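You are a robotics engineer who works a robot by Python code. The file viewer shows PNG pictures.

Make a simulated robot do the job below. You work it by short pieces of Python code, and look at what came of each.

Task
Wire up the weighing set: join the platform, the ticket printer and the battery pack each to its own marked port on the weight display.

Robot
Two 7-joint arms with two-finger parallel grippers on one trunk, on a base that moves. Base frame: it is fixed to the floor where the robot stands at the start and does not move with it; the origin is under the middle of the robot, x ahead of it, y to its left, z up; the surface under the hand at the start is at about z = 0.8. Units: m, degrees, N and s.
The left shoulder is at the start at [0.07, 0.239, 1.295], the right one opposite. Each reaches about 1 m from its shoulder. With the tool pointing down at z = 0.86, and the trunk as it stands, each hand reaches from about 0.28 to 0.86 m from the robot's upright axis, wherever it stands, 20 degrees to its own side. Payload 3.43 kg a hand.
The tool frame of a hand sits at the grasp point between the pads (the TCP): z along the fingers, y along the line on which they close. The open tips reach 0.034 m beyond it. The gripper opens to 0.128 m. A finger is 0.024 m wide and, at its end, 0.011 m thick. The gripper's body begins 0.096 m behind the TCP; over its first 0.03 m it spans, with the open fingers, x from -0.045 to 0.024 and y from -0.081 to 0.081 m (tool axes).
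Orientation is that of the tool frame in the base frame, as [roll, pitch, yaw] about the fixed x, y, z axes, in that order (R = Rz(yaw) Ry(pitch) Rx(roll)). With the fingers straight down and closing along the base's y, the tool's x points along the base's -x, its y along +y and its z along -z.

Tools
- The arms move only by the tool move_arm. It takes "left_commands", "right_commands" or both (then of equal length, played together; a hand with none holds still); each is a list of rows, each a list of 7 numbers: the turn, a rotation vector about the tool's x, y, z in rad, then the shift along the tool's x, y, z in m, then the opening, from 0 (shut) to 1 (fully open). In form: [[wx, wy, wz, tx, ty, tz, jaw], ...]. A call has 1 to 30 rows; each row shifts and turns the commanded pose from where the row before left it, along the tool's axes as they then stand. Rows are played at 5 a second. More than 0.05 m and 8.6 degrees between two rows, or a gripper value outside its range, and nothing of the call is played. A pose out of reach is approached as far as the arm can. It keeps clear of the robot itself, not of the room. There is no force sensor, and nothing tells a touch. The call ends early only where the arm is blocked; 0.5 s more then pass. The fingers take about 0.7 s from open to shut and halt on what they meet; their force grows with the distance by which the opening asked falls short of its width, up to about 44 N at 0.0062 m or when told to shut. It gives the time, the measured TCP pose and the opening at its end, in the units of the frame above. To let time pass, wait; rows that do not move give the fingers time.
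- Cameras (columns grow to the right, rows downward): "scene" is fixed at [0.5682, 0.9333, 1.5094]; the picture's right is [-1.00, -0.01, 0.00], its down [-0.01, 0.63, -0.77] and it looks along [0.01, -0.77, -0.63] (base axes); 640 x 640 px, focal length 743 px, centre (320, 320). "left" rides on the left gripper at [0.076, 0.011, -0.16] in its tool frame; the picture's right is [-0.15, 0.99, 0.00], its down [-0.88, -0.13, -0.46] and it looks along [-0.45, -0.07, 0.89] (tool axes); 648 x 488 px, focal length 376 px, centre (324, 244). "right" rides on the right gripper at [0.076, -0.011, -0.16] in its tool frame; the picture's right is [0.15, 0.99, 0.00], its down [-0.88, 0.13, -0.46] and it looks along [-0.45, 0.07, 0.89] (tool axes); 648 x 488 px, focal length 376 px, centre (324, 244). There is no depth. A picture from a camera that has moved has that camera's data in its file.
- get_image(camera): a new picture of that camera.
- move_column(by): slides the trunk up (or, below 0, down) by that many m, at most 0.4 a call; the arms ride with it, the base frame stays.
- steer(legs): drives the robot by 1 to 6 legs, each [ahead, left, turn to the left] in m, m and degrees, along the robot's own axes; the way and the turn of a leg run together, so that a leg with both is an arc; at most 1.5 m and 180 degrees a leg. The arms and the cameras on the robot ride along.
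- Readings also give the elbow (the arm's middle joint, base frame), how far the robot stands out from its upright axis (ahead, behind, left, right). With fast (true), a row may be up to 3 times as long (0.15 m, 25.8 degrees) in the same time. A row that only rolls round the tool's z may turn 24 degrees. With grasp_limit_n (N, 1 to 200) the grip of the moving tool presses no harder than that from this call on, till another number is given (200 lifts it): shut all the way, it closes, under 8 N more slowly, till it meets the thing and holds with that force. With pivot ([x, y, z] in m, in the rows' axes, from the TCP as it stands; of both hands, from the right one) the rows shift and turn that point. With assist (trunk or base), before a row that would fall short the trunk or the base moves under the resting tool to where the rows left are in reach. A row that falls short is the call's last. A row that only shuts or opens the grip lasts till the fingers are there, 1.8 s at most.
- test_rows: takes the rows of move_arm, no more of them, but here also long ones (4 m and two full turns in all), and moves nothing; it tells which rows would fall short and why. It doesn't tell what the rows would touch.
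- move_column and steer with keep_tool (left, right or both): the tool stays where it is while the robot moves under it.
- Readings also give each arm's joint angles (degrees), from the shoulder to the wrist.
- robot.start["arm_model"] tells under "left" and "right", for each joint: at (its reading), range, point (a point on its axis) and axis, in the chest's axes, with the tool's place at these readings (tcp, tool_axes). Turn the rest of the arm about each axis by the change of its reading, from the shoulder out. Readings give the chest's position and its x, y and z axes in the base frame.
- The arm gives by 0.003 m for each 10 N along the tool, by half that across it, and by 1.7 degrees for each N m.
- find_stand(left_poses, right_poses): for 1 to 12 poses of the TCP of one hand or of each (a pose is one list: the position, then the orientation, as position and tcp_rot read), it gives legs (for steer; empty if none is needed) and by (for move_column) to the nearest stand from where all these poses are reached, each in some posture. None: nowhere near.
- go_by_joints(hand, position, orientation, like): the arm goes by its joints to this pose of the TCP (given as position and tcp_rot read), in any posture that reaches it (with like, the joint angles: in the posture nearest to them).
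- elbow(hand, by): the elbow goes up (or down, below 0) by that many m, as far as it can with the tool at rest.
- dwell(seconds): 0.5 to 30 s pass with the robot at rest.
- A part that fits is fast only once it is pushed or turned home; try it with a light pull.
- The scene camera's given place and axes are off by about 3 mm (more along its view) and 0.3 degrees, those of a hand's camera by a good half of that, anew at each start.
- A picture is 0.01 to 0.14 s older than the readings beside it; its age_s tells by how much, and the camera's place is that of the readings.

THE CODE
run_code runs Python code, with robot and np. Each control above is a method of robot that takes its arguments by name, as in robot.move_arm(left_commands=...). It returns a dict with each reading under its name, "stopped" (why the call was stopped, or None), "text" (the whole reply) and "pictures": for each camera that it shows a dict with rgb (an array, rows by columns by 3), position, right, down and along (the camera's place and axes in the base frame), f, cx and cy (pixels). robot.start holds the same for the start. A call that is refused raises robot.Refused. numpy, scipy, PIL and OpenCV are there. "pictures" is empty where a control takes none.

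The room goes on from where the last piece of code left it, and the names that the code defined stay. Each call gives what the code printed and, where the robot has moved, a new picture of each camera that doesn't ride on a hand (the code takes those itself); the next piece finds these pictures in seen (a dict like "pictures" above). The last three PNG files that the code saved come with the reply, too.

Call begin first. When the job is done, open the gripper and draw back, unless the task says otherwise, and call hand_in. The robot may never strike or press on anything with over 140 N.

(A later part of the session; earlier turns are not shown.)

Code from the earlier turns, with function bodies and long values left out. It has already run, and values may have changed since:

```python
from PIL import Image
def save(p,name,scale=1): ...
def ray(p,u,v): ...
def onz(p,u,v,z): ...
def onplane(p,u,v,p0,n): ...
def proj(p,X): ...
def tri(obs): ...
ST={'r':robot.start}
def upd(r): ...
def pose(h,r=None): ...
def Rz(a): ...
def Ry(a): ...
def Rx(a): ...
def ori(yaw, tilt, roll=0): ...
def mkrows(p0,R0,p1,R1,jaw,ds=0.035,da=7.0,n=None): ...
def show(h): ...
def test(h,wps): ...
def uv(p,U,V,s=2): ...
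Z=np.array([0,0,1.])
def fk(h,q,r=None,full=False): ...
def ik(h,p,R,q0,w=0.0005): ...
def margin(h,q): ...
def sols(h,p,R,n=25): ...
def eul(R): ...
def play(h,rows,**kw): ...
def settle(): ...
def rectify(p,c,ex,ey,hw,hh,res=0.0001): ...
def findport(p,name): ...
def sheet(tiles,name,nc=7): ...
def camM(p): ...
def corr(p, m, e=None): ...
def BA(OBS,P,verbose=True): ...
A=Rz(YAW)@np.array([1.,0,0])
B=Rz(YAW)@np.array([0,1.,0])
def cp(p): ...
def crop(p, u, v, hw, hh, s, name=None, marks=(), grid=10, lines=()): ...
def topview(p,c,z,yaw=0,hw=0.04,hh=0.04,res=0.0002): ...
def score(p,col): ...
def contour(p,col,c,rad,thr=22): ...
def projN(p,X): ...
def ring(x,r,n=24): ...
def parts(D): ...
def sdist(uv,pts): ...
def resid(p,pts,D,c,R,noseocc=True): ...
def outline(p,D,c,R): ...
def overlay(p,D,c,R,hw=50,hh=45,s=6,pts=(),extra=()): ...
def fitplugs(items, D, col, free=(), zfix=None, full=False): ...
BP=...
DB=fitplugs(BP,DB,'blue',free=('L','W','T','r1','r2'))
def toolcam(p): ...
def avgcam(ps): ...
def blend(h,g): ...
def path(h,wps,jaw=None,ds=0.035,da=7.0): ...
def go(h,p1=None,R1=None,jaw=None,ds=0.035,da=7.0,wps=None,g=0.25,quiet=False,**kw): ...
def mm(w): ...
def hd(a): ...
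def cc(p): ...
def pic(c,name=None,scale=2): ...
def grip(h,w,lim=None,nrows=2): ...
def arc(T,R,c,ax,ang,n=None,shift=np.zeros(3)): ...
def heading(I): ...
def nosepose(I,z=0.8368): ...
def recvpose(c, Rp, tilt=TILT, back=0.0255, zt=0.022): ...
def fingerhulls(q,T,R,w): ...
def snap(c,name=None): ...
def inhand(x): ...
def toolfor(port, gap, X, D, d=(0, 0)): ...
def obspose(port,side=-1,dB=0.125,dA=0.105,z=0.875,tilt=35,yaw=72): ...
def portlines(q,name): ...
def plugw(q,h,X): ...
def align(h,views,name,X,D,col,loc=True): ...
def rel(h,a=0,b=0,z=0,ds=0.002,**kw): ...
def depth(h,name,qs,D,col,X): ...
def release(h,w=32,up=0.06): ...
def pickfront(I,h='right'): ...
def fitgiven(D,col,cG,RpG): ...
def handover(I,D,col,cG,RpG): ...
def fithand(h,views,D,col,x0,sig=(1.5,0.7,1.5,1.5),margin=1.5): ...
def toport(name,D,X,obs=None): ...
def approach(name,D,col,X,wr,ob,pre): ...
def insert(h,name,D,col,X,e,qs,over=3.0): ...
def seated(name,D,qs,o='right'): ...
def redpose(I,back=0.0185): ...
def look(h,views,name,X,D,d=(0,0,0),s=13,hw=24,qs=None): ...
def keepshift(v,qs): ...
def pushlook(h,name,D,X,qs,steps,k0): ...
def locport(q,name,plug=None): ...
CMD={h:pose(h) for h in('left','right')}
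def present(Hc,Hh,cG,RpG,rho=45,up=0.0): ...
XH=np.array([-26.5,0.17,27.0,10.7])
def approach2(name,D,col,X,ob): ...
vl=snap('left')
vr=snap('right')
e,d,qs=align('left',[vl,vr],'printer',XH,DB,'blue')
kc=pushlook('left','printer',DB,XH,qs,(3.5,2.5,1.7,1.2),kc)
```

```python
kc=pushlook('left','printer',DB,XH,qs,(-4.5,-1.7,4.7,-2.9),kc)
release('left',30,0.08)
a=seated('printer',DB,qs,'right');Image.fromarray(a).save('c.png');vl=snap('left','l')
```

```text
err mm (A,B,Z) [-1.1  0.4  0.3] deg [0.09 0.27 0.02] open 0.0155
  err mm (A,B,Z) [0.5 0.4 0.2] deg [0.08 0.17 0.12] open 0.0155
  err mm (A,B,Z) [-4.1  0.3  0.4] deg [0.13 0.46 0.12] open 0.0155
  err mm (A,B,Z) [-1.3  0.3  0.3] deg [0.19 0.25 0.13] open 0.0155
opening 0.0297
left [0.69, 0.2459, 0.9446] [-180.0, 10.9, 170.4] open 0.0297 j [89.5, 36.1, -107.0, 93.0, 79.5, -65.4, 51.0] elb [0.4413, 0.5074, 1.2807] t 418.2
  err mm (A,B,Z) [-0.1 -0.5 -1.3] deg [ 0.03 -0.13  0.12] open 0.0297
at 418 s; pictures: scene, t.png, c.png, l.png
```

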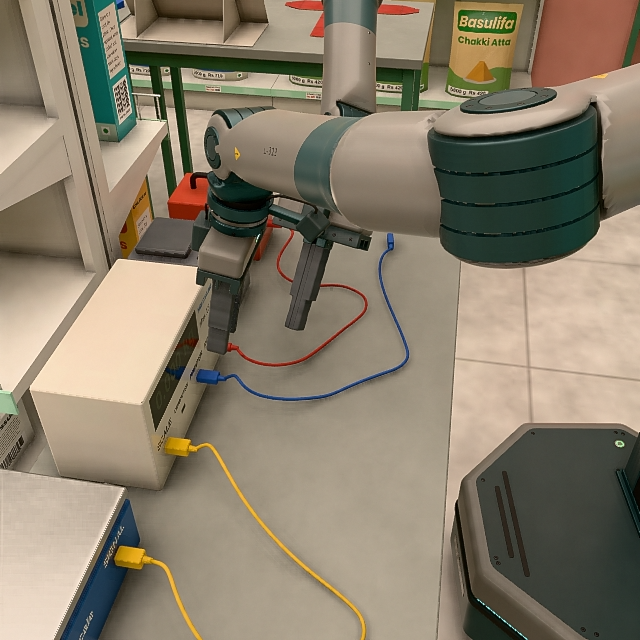

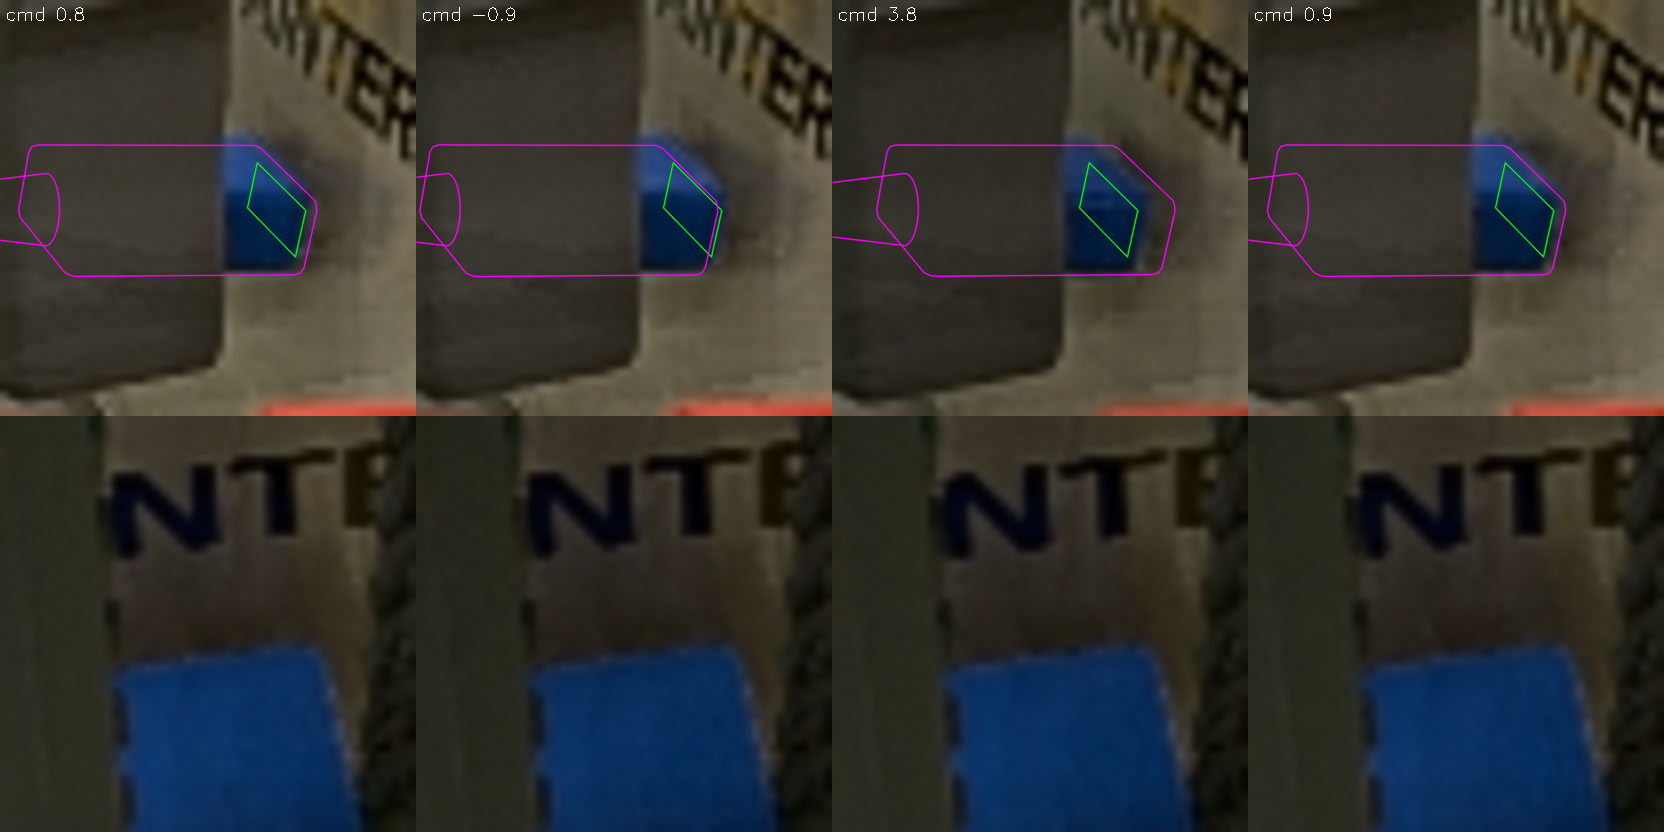

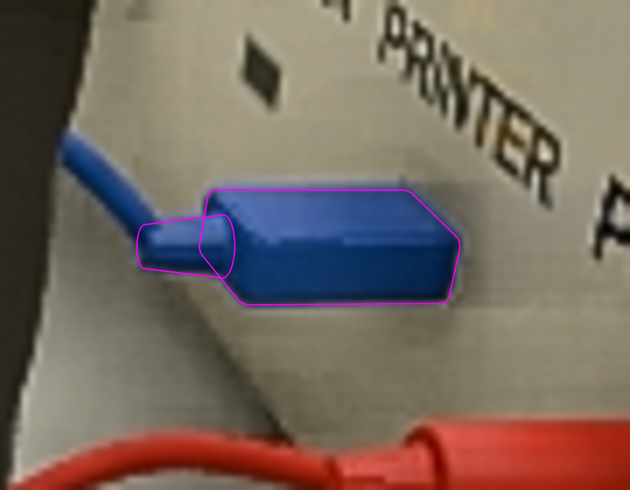

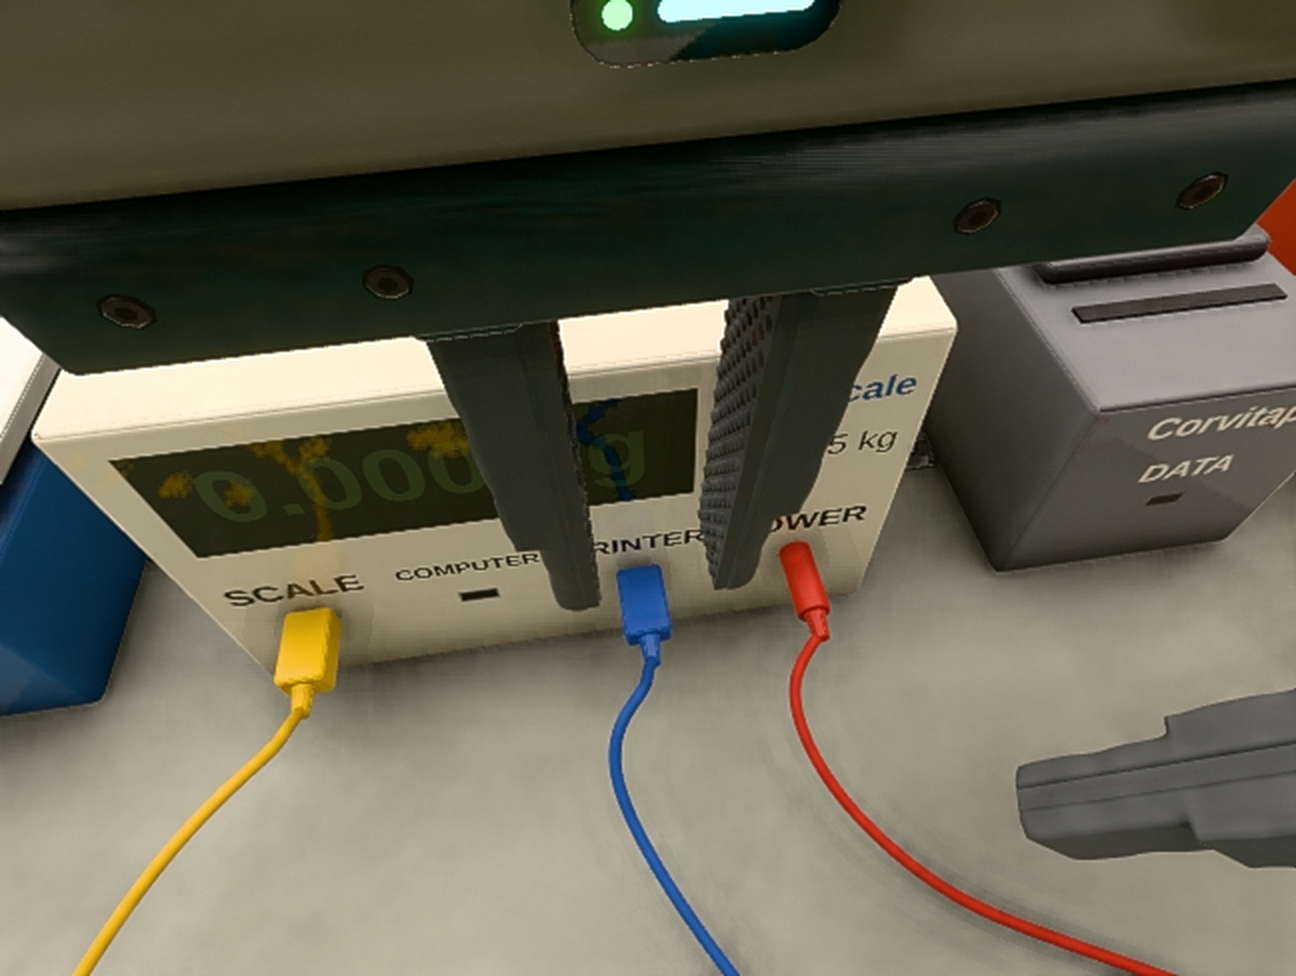

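```python
go('left',wps=[(CMD['left'][0]-0.06*A+0.04*Z,None),([0.60,0.33,1.03],ori(-35,10,-30))],jaw=mm(36))
T,R=nosepose(BP[1])
w=[(CMD['right'][0]+0.06*Z-0.04*A-0.04*B,ori(45,15)),([0.50,-0.08,0.96],ori(-15,0)),(T+0.09*Z,R),(T+0.03*Z,R)]
assert 'every row' in test('right',w)['text']
go('right',wps=w,jaw=mm(28))
r=upd(robot.elbow(hand='right',by=1.175-ST['r']['right_elbow'][2]));show('right')
settle();blend('right',0.4)
q=snap('right','r');BP[1]['views']=[q]
fitplugs(BP[1:],DB,'blue',zfix=0.8082);
sheet([overlay(q,DB,I['c'],I['R']) for I in BP[1:]],'t',1)
```

```text
left [0.6008, 0.3292, 1.0289] [-149.7, 8.7, 150.2] open 0.0357 j [86.7, 56.5, -94.5, 92.4, 118.3, -72.8, -2.6] elb [0.3391, 0.617, 1.2782] t 420.6
  err mm (A,B,Z) [ 0.9 -0.7 -1.1] deg [ 0.04 -0.08  0.17] open 0.0357
every row is in reach
right [0.4586, -0.1518, 0.868] [179.8, 0.2, 90.2] open 0.0279 j [89.3, 37.6, -125.2, 122.7, -112.0, 61.1, 0.7] elb [0.4273, -0.4399, 1.2782] t 427.2
  err mm (A,B,Z) [ 0.3 -1.2  1.2] deg [-0.2  -0.2   0.12] open 0.0279
right [0.4588, -0.1521, 0.8681] [179.9, 0.1, 90.2] open 0.0279 j [69.1, 43.9, -98.0, 122.8, -115.5, 79.9, -8.1] elb [0.3791, -0.4719, 1.1745] t 428.6
rms 0.43 {}
[ 0.458  -0.1463  0.8082] heading -89.4 elev -0.0 roll 89.03
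at 429 s; pictures: scene, r.png, t.png
```

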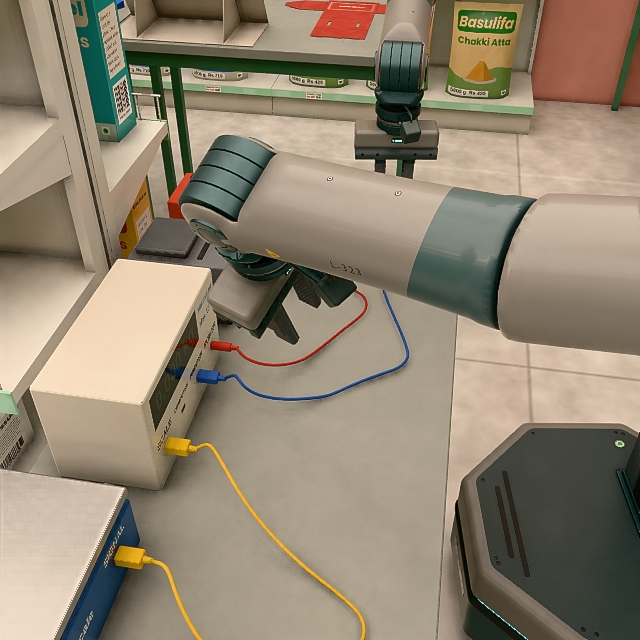

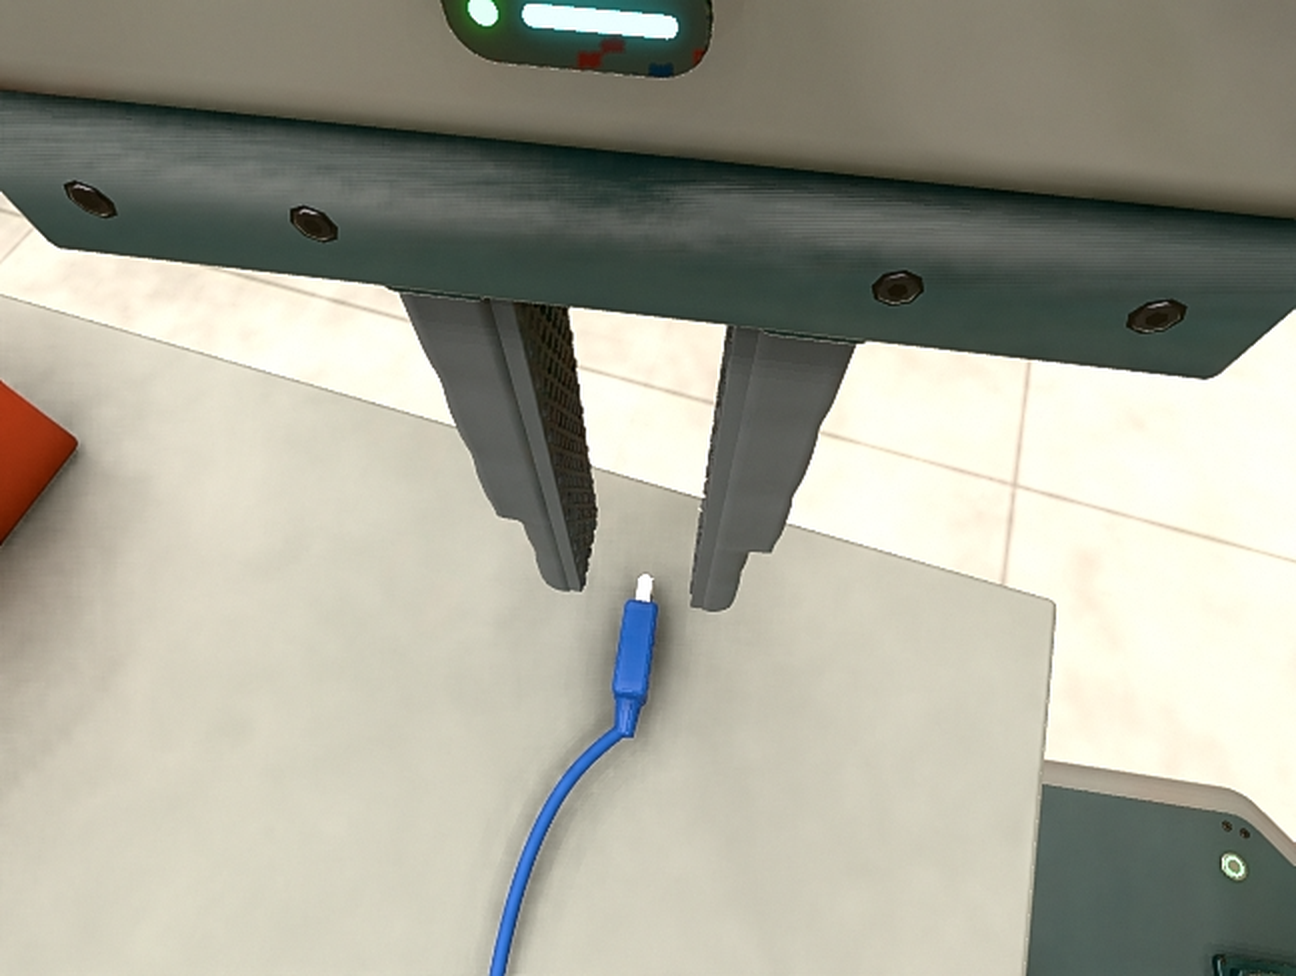

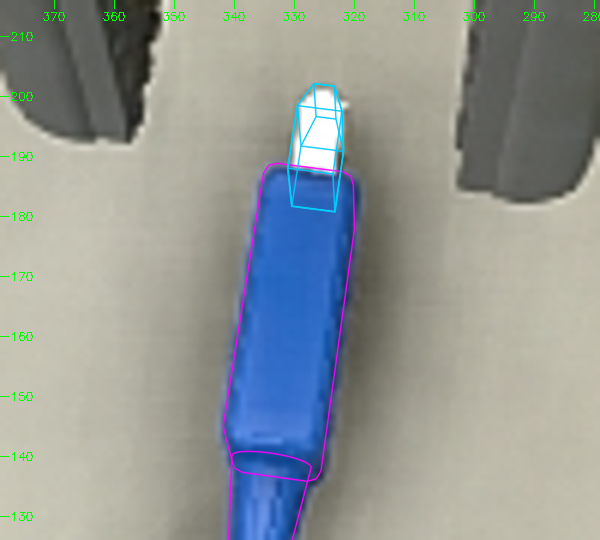

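```python
cG,RpG=pickfront(BP[1])
assert ST['r']['right_opening']>0.007
go('right',wps=[([0.455,-0.10,0.955],ori(-85,0)),([0.52,-0.04,0.965],ori(-55,0,15))],ds=0.012,da=4)
present(np.array([0.565,0.03,0.935]),-35,cG,RpG)
I=fitgiven(DB,'blue',cG,RpG)
```

```text
right [0.458, -0.1492, 0.837] [-180.0, 0.3, 90.7] open 0.0279 j [66.3, 42.7, -99.1, 120.1, -118.6, 78.0, -9.0] elb [0.3793, -0.4668, 1.16] t 430.6
  err mm (A,B,Z) [-0.   0.1  0.2] deg [-0.3 -0.   0.1] open 0.0279
opening 0.0089
  err mm (A,B,Z) [ 0.4  0.8 -0.5] deg [-0.13  0.1   0.18] open 0.0089
right [0.5217, -0.041, 0.9639] [164.8, -0.1, 124.6] open 0.0089 j [78.1, 34.0, -94.1, 124.1, -117.1, 78.3, -32.1] elb [0.4407, -0.41, 1.2224] t 438.3
  err mm (A,B,Z) [ 1.8 -0.7 -1.1] deg [ 0.2  -0.11 -0.4 ] open 0.0089
every row is in reach
every row is in reach
right [0.5558, 0.0118, 0.9545] [135.3, 0.0, 145.0] open 0.0089 j [67.6, 40.6, -93.4, 123.5, -142.4, 47.5, -48.3] elb [0.3954, -0.4557, 1.1724] t 440.8
  err mm (A,B,Z) [-0.1  0.  -0.7] deg [-0.25  0.17 -0.  ] open 0.0089
left [0.5661, 0.0996, 0.9915] [-134.6, 6.9, 152.0] open 0.0357 j [77.7, 38.8, -92.7, 95.9, 121.9, -57.2, 11.1] elb [0.4196, 0.5215, 1.2179] t 443.7
  err mm (A,B,Z) [ 0.9  0.2 -0.6] deg [ 0.11  0.12 -0.1 ] open 0.0357
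expected [0.5651 0.03   0.9344]
rms 0.42 {}
[0.5646 0.0293 0.9357] heading -34.78 elev -0.11 roll -45.21
at 444 s; pictures: scene, l.png, r.png, t.png
```

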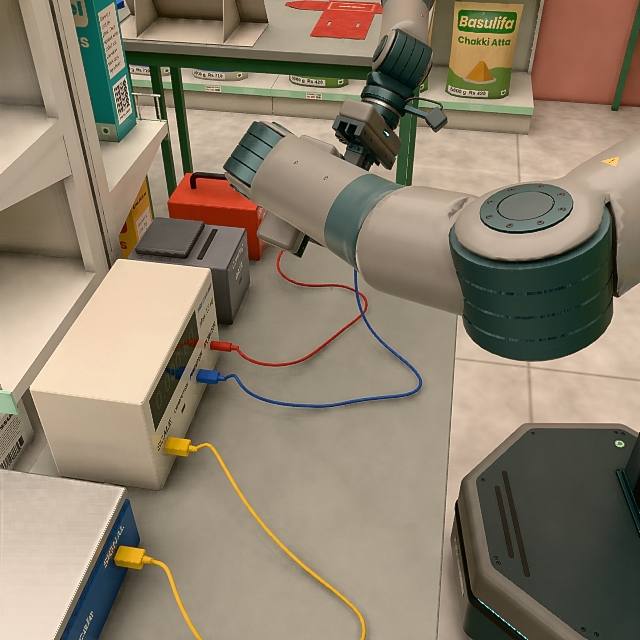

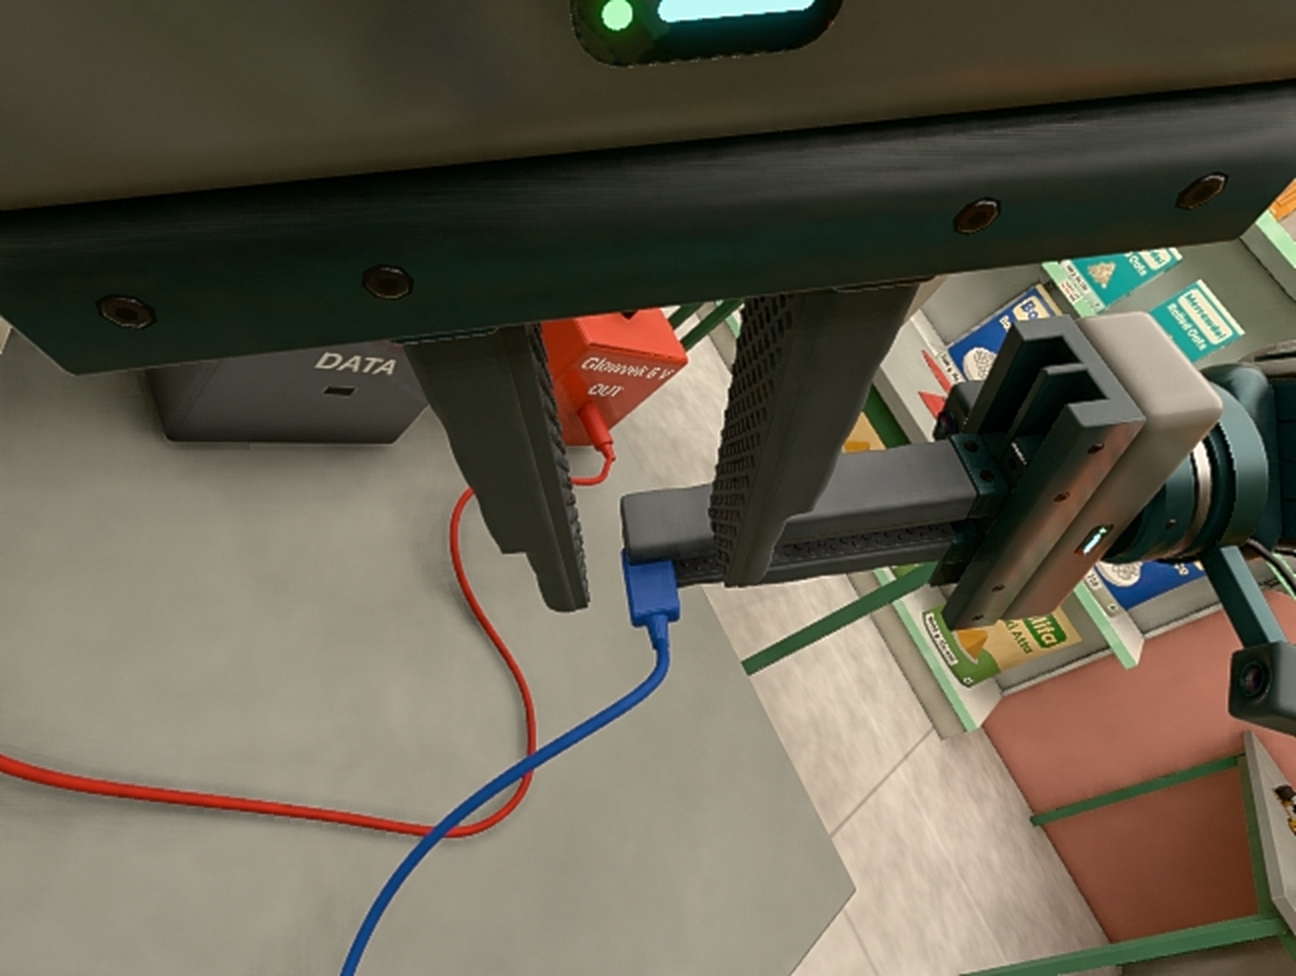

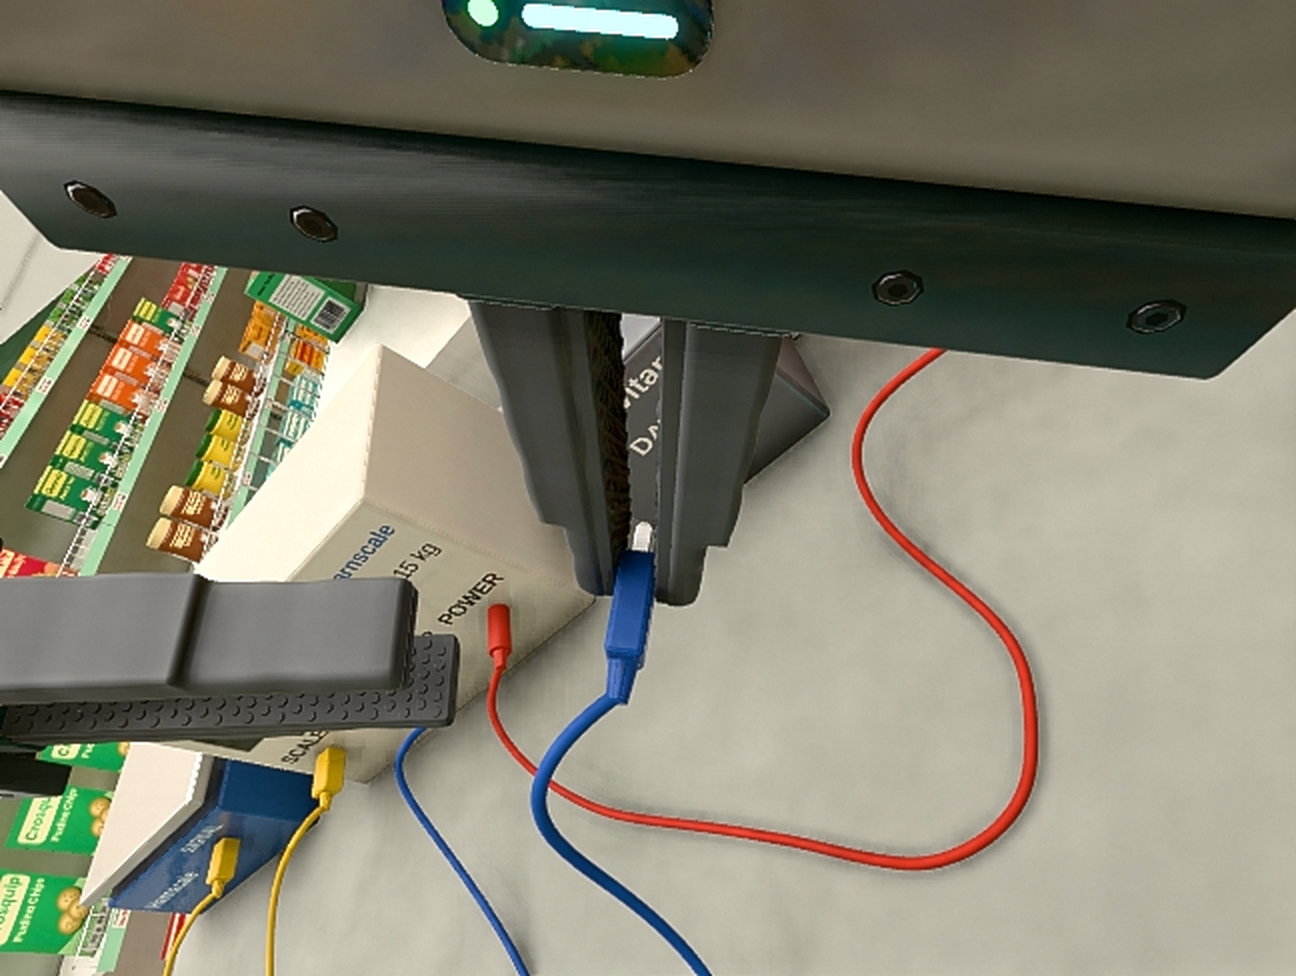

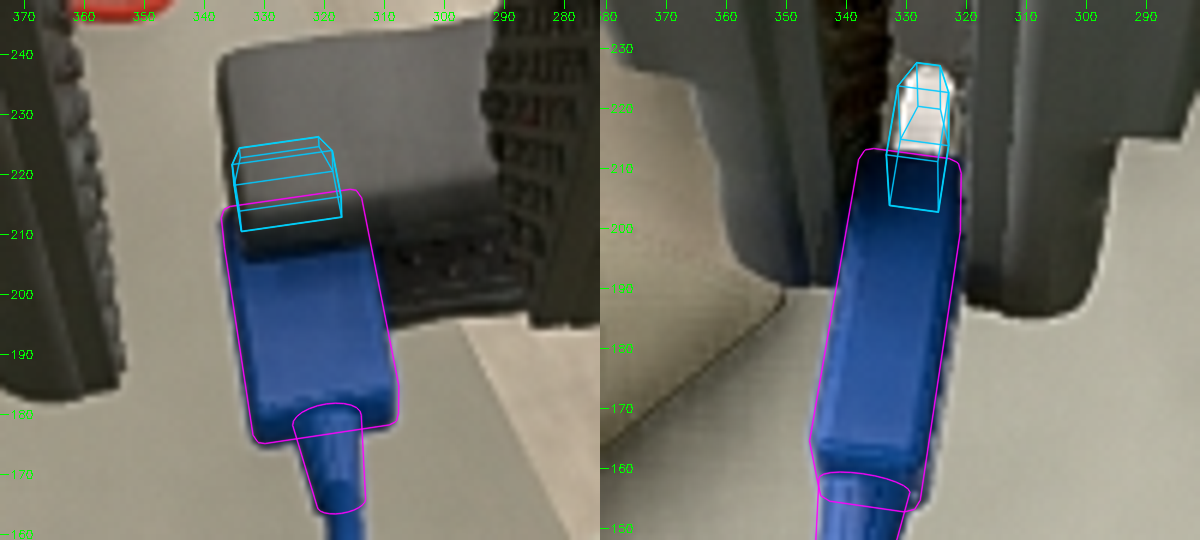

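```python
I['c']=I['c']-I['R'][:,0]*0.0007
XH,v=handover(I,DB,'blue',cG,RpG)
```

```text
err mm (A,B,Z) [ 1.1 -0.6 -0.8] deg [ 0.12  0.12 -0.07] open 0.0357
left [0.5497, 0.0598, 0.9521] [-134.6, 7.0, 152.1] open 0.0357 j [75.2, 34.9, -95.4, 96.6, 118.3, -51.4, 13.7] elb [0.4327, 0.4941, 1.1957] t 447.1
  err mm (A,B,Z) [0.8 0.8 1. ] deg [ 0.03 -0.06  0.03] open 0.0357
opening 0.0161
opening 0.03
opening 0.0159
right [0.5998, -0.0204, 0.9545] [135.0, -0.4, 144.8] open 0.03 j [71.7, 43.3, -94.6, 117.2, -132.8, 40.2, -56.8] elb [0.3875, -0.4707, 1.1892] t 452.5
  err mm (A,B,Z) [-1.1 -0.7  0. ] deg [ 0.2   0.24 -0.17] open 0.03
prior [-24.7035   0.0554  27.0496  10.    ]
inhand [-27.4    0.21  29.57  11.07   0.67  -0.87] rms 0.42 [71, 96] sd [0.63 0.16 1.15 0.78 1.17 0.71]
at 453 s; pictures: scene, l.png, r.png, h.png
```

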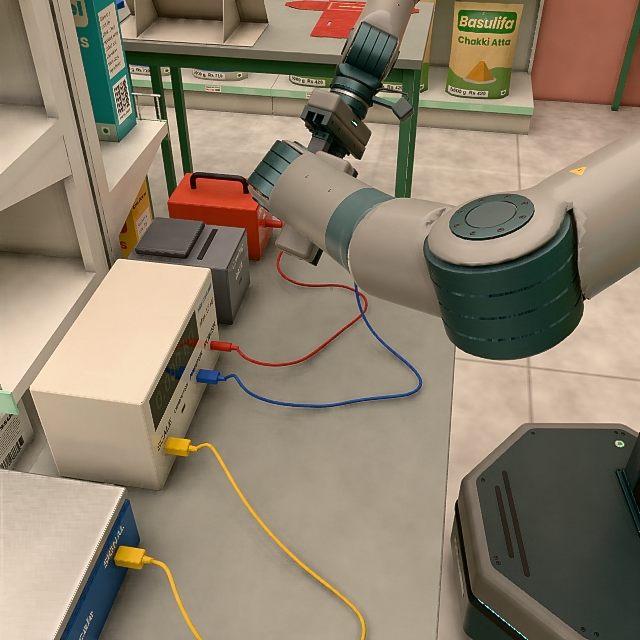

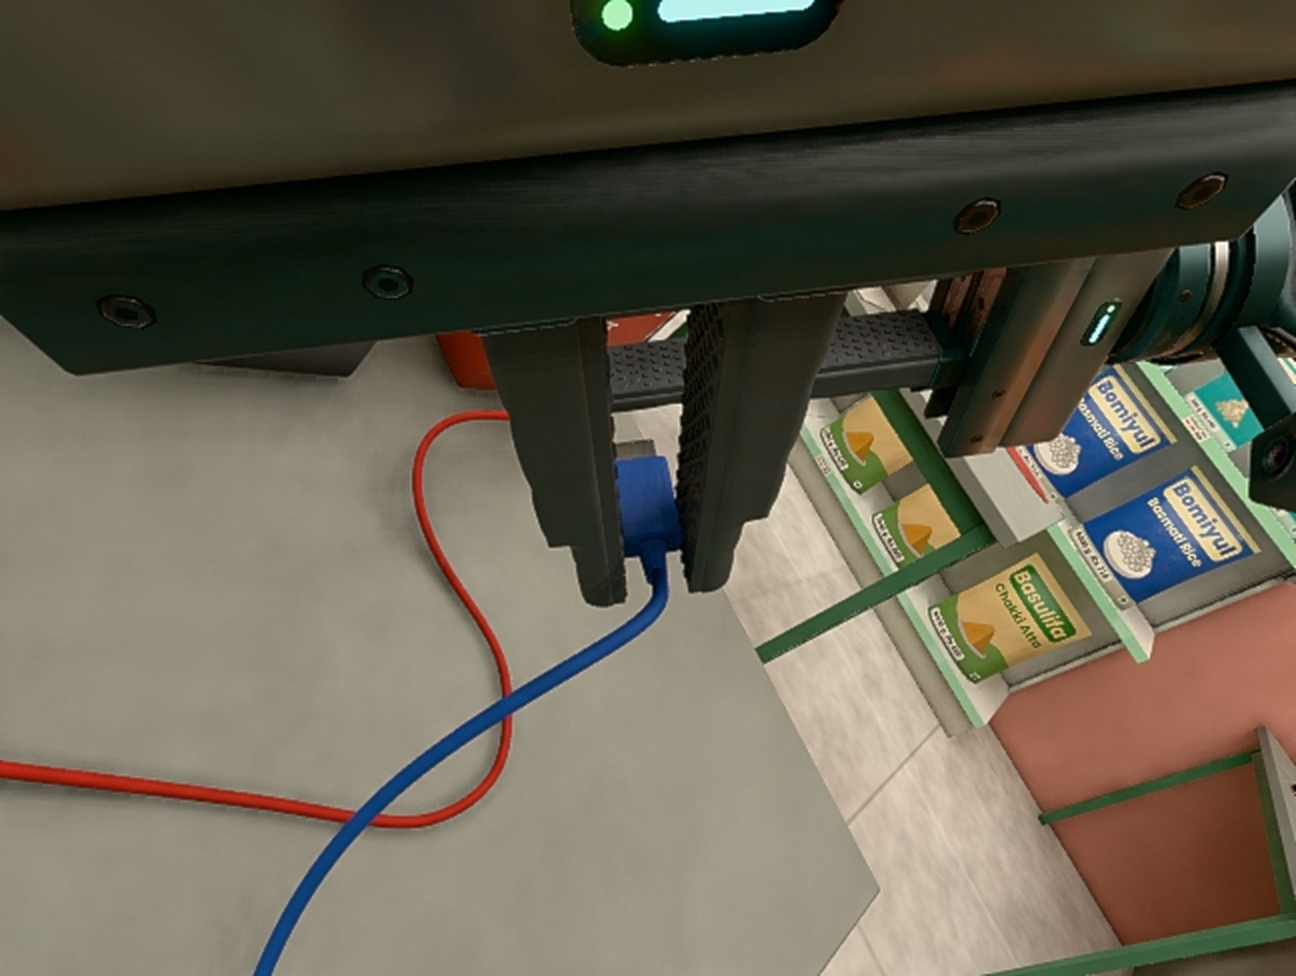

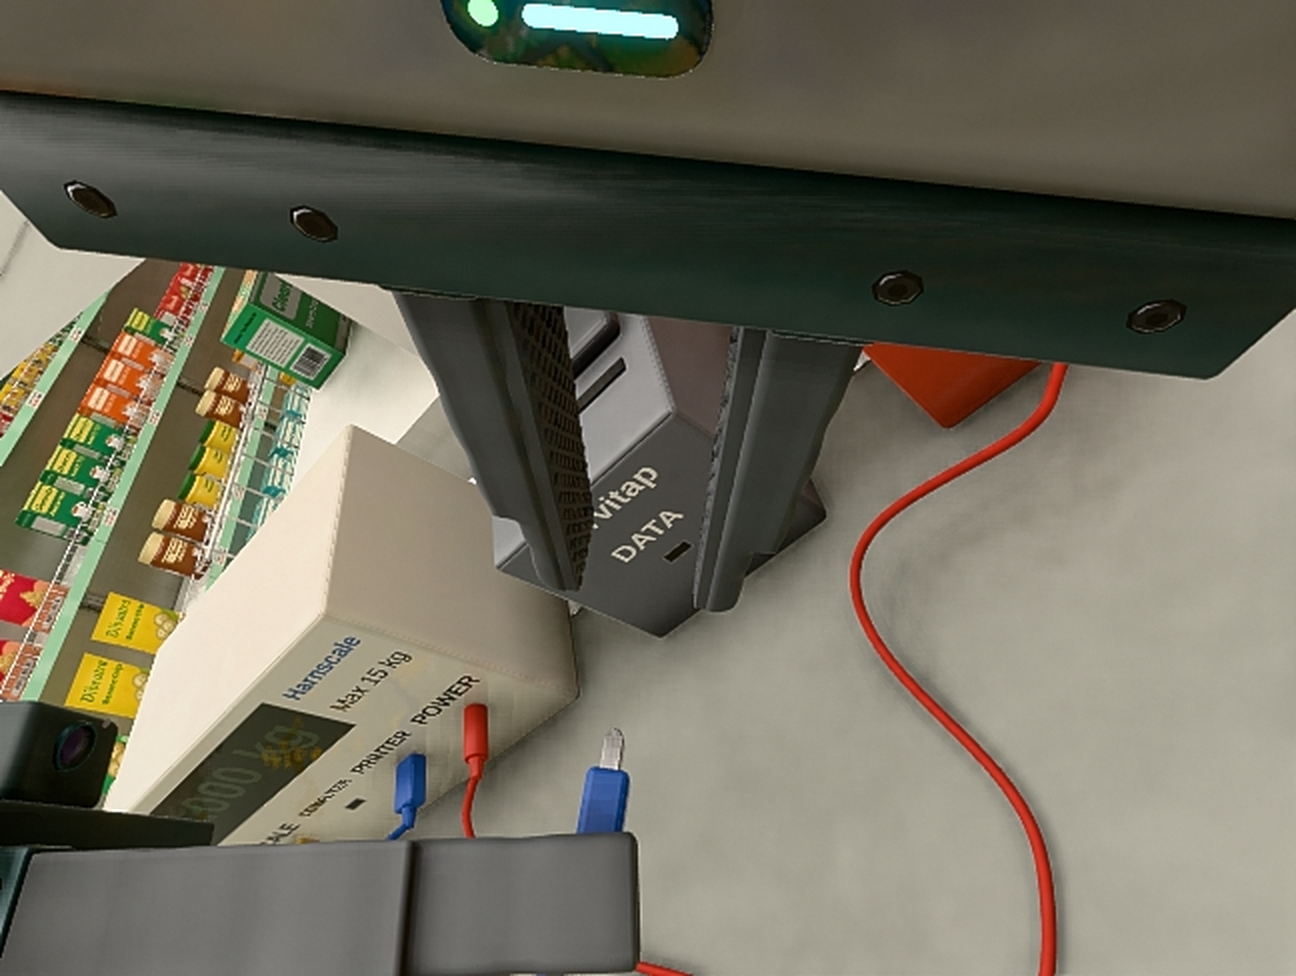

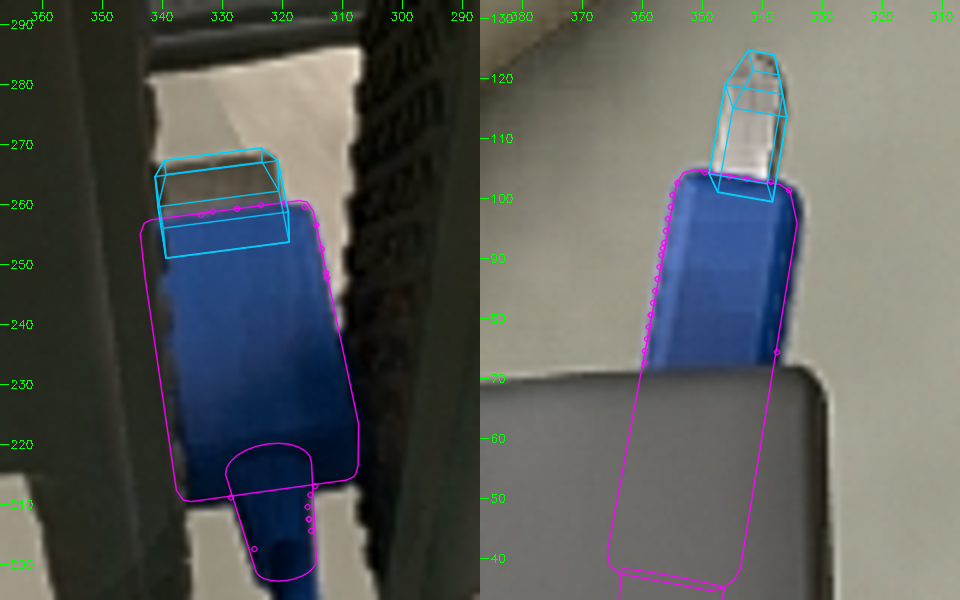

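```python
XH=np.array([-27.2,0.2,29.2,10.7])
vl,vr=approach2('data',DB,'blue',XH,obspose('data',dA=0.115,z=0.882))
e,d,qs=align('left',[vl,vr],'data',XH,DB,'blue')
```

```text
every row is in reach
every row is in reach
  err mm (A,B,Z) [-0.1 -0.5 -0.4] deg [ 0.19  0.07 -0.09] open 0.03
  err mm (A,B,Z) [ 0.9 -1.5 -1.6] deg [ 0.06 -0.31  0.21] open 0.0
left [0.6355, 0.0413, 0.8673] [-180.0, 10.6, 170.1] open 0.0159 j [89.4, 10.7, -120.2, 89.3, 77.5, -56.3, 75.6] elb [0.5019, 0.3305, 1.2729] t 462.4
  err mm (A,B,Z) [-0.3 -1.5 -1.1] deg [ 0.02  0.1  -0.22] open 0.0159
right [0.5647, -0.0721, 0.8833] [-179.8, 35.0, -117.4] open 0.0 j [88.6, 40.7, -125.6, 114.5, -131.4, 25.7, -145.2] elb [0.4127, -0.4582, 1.2664] t 463.7
  err mm (A,B,Z) [ 0.3 -0.4  1.3] deg [-0.08 -0.15  0.17] open 0.0
left [0.6459, 0.0409, 0.8675] [-180.0, 10.6, 170.1] open 0.0159 j [89.0, 10.4, -119.7, 87.2, 78.5, -56.3, 73.6] elb [0.5014, 0.3298, 1.2704] t 464.9
  err mm (A,B,Z) [ 0.1 -0.2 -0.9] deg [ 0.02  0.1  -0.22] open 0.0159
left data ncc 0.94 shift px [-0.29  0.49]
right data ncc 0.92 shift px [1.49 0.73]
kin tip (A,B,Z) [-12.    -0.12  -0.5 ] seen [-12.51   0.11  -0.25] n [35]
at 465 s; pictures: scene, l.png, r.png, t.png
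```

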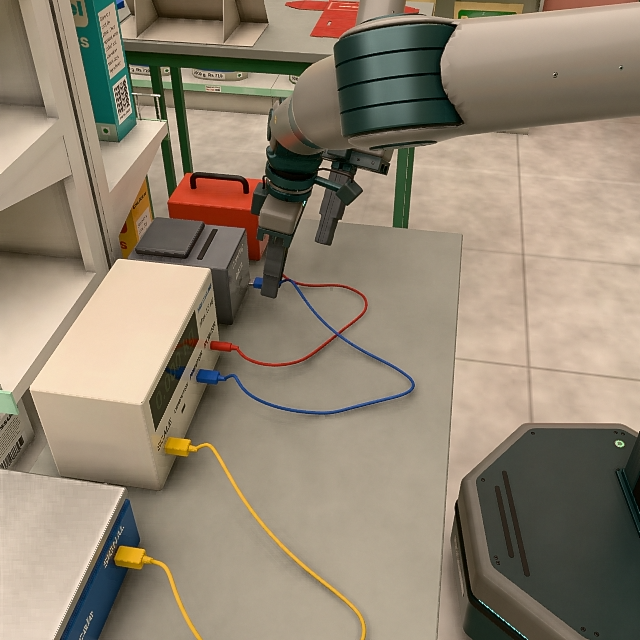

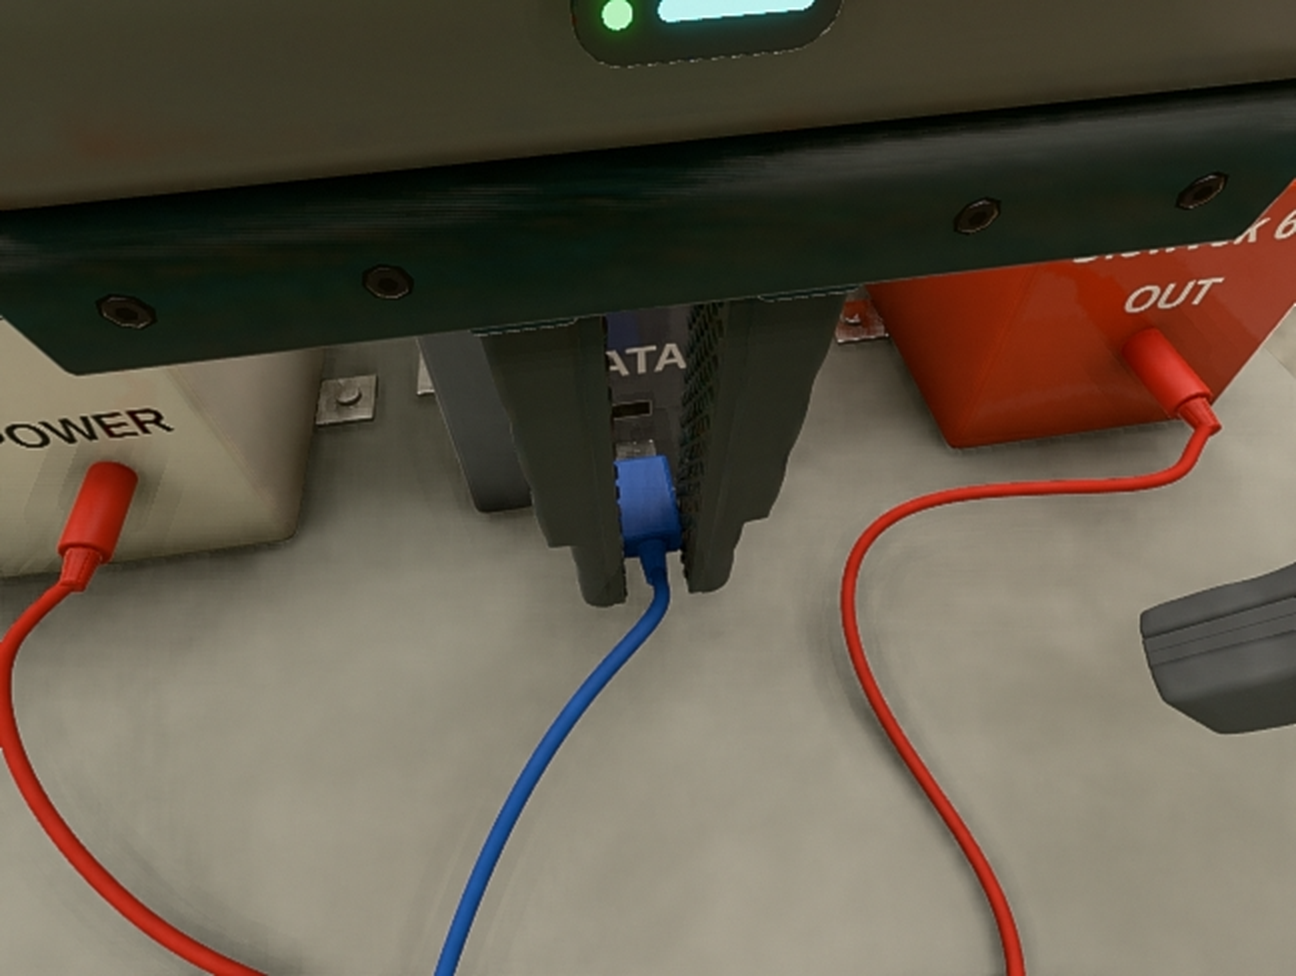

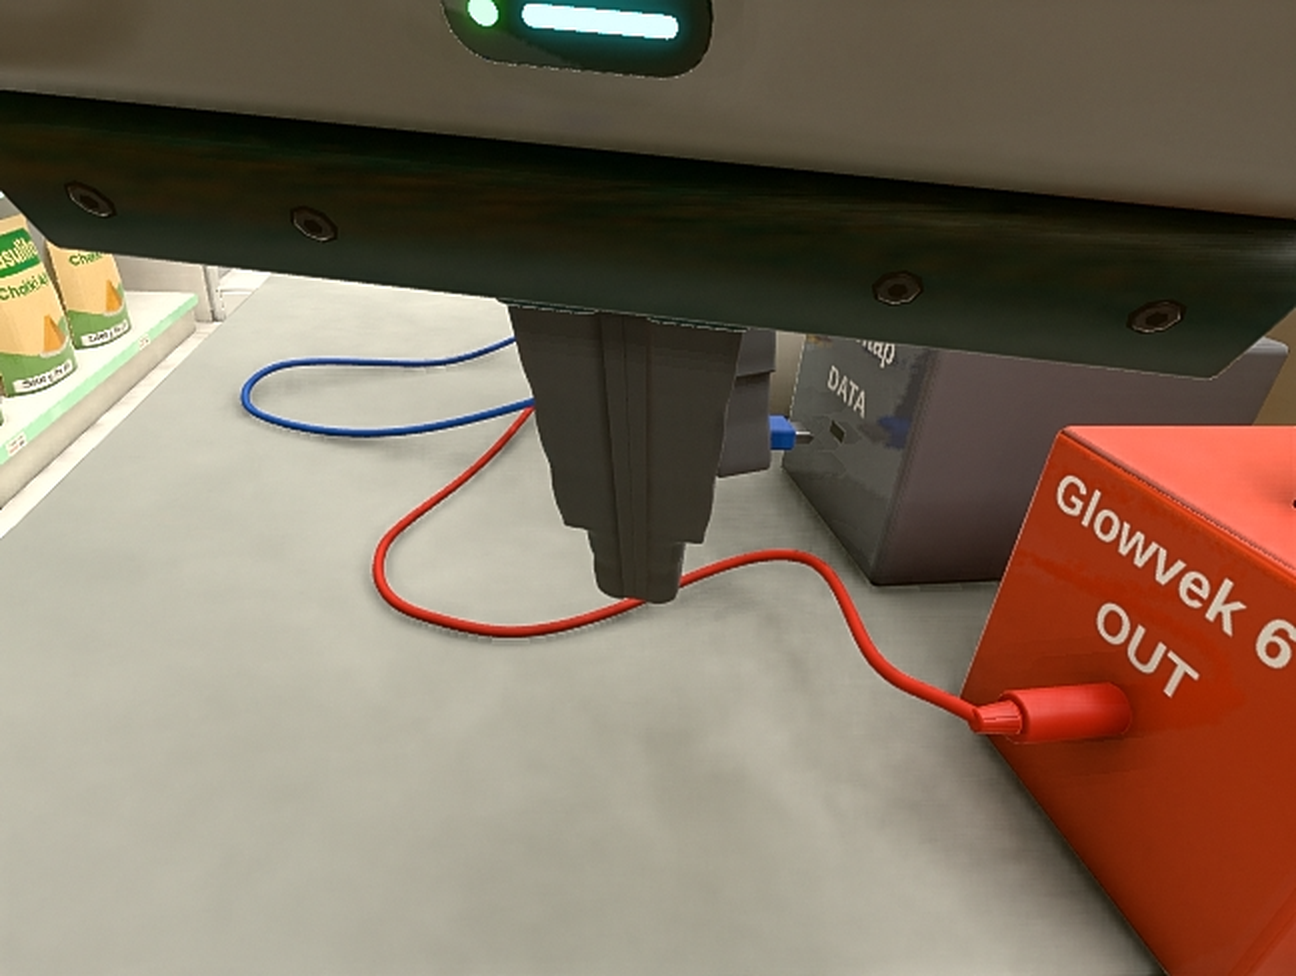

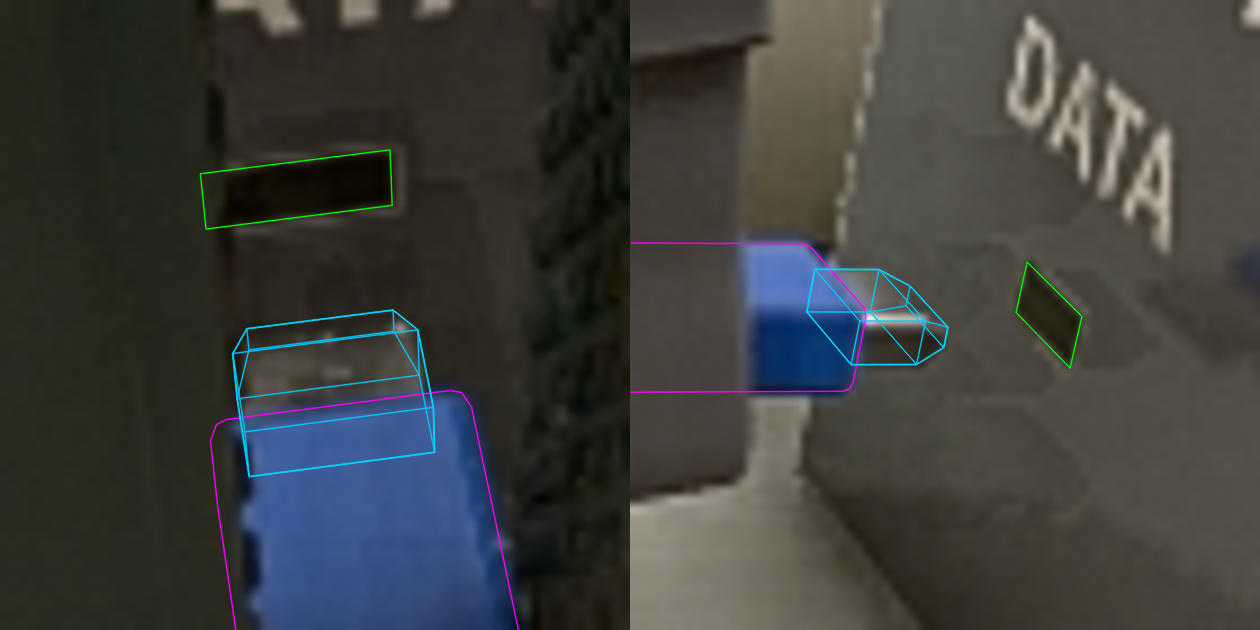

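```python
rel('left',-e[0]-5.4,-e[1],-e[2]+0.2);settle()
vl=snap('left');vr=snap('right')
e,d,qs=align('left',[vl,vr],'data',XH,DB,'blue');Image.open('t.png').save('c.png')
assert abs(e[1])<0.7 and abs(e[2])<0.8
kc=pushlook('left','data',DB,XH,qs,(5.5,3,3),e[0]-DB['nl'])
```

```text
err mm (A,B,Z) [-0.9 -0.5 -0.4] deg [ 0.01  0.05 -0.12] open 0.0159
left data ncc 0.95 shift px [-0.58 -0.12]
right data ncc 0.68 shift px [1.56 0.71]
Traceback (most recent call last):
  File "code92", line 4, in <module>
    e,d,qs=align('left',[vl,vr],'data',XH,DB,'blue');Image.open('t.png').save('c.png')
           ~~~~~^^^^^^^^^^^^^^^^^^^^^^^^^^^^^^^^^^^^
  File "code40", line 37, in align
    qs=[locport(q,name,(D,c0,R0)) if loc else q for q in views]
        ~~~~~~~^^^^^^^^^^^^^^^^^^
  File "code74", line 23, in locport
    print(q['cam'],name,'ncc',sc.max().round(2),'shift px',sh.round(2));assert sc.max()>0.8;return q2
                                                                               ^^^^^^^^^^^^
AssertionError
at 468 s; pictures: scene
```

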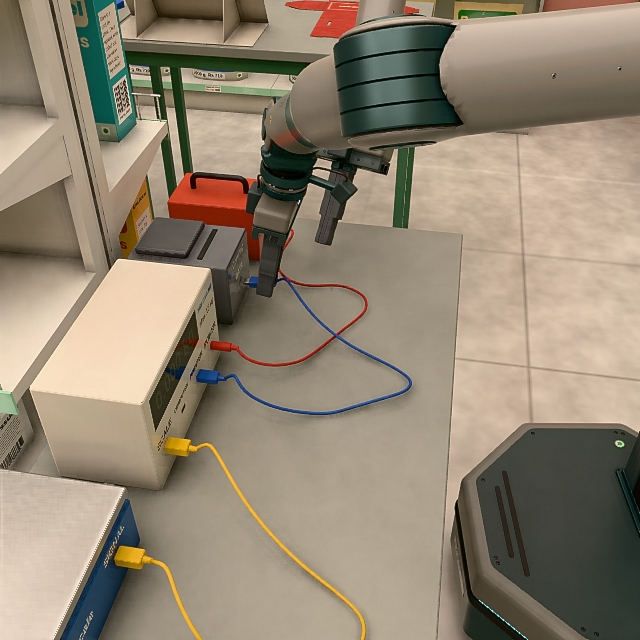

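```python
c0,R0=plugw(vl,'left',XH)
q2=[locport(vl,'data',(DB,c0,R0)),keepshift(vr,qs)]
e2,_=look('left',[vl,vr],'data',XH,DB,d=(-0.3,),s=11,qs=q2)
```

```text
left data ncc 0.95 shift px [-0.58 -0.12]
tip (A,B,Z) [-4.98  0.11  0.23] ray [ 0.63 -0.06 -0.77]
at 468 s; pictures: t.png
```

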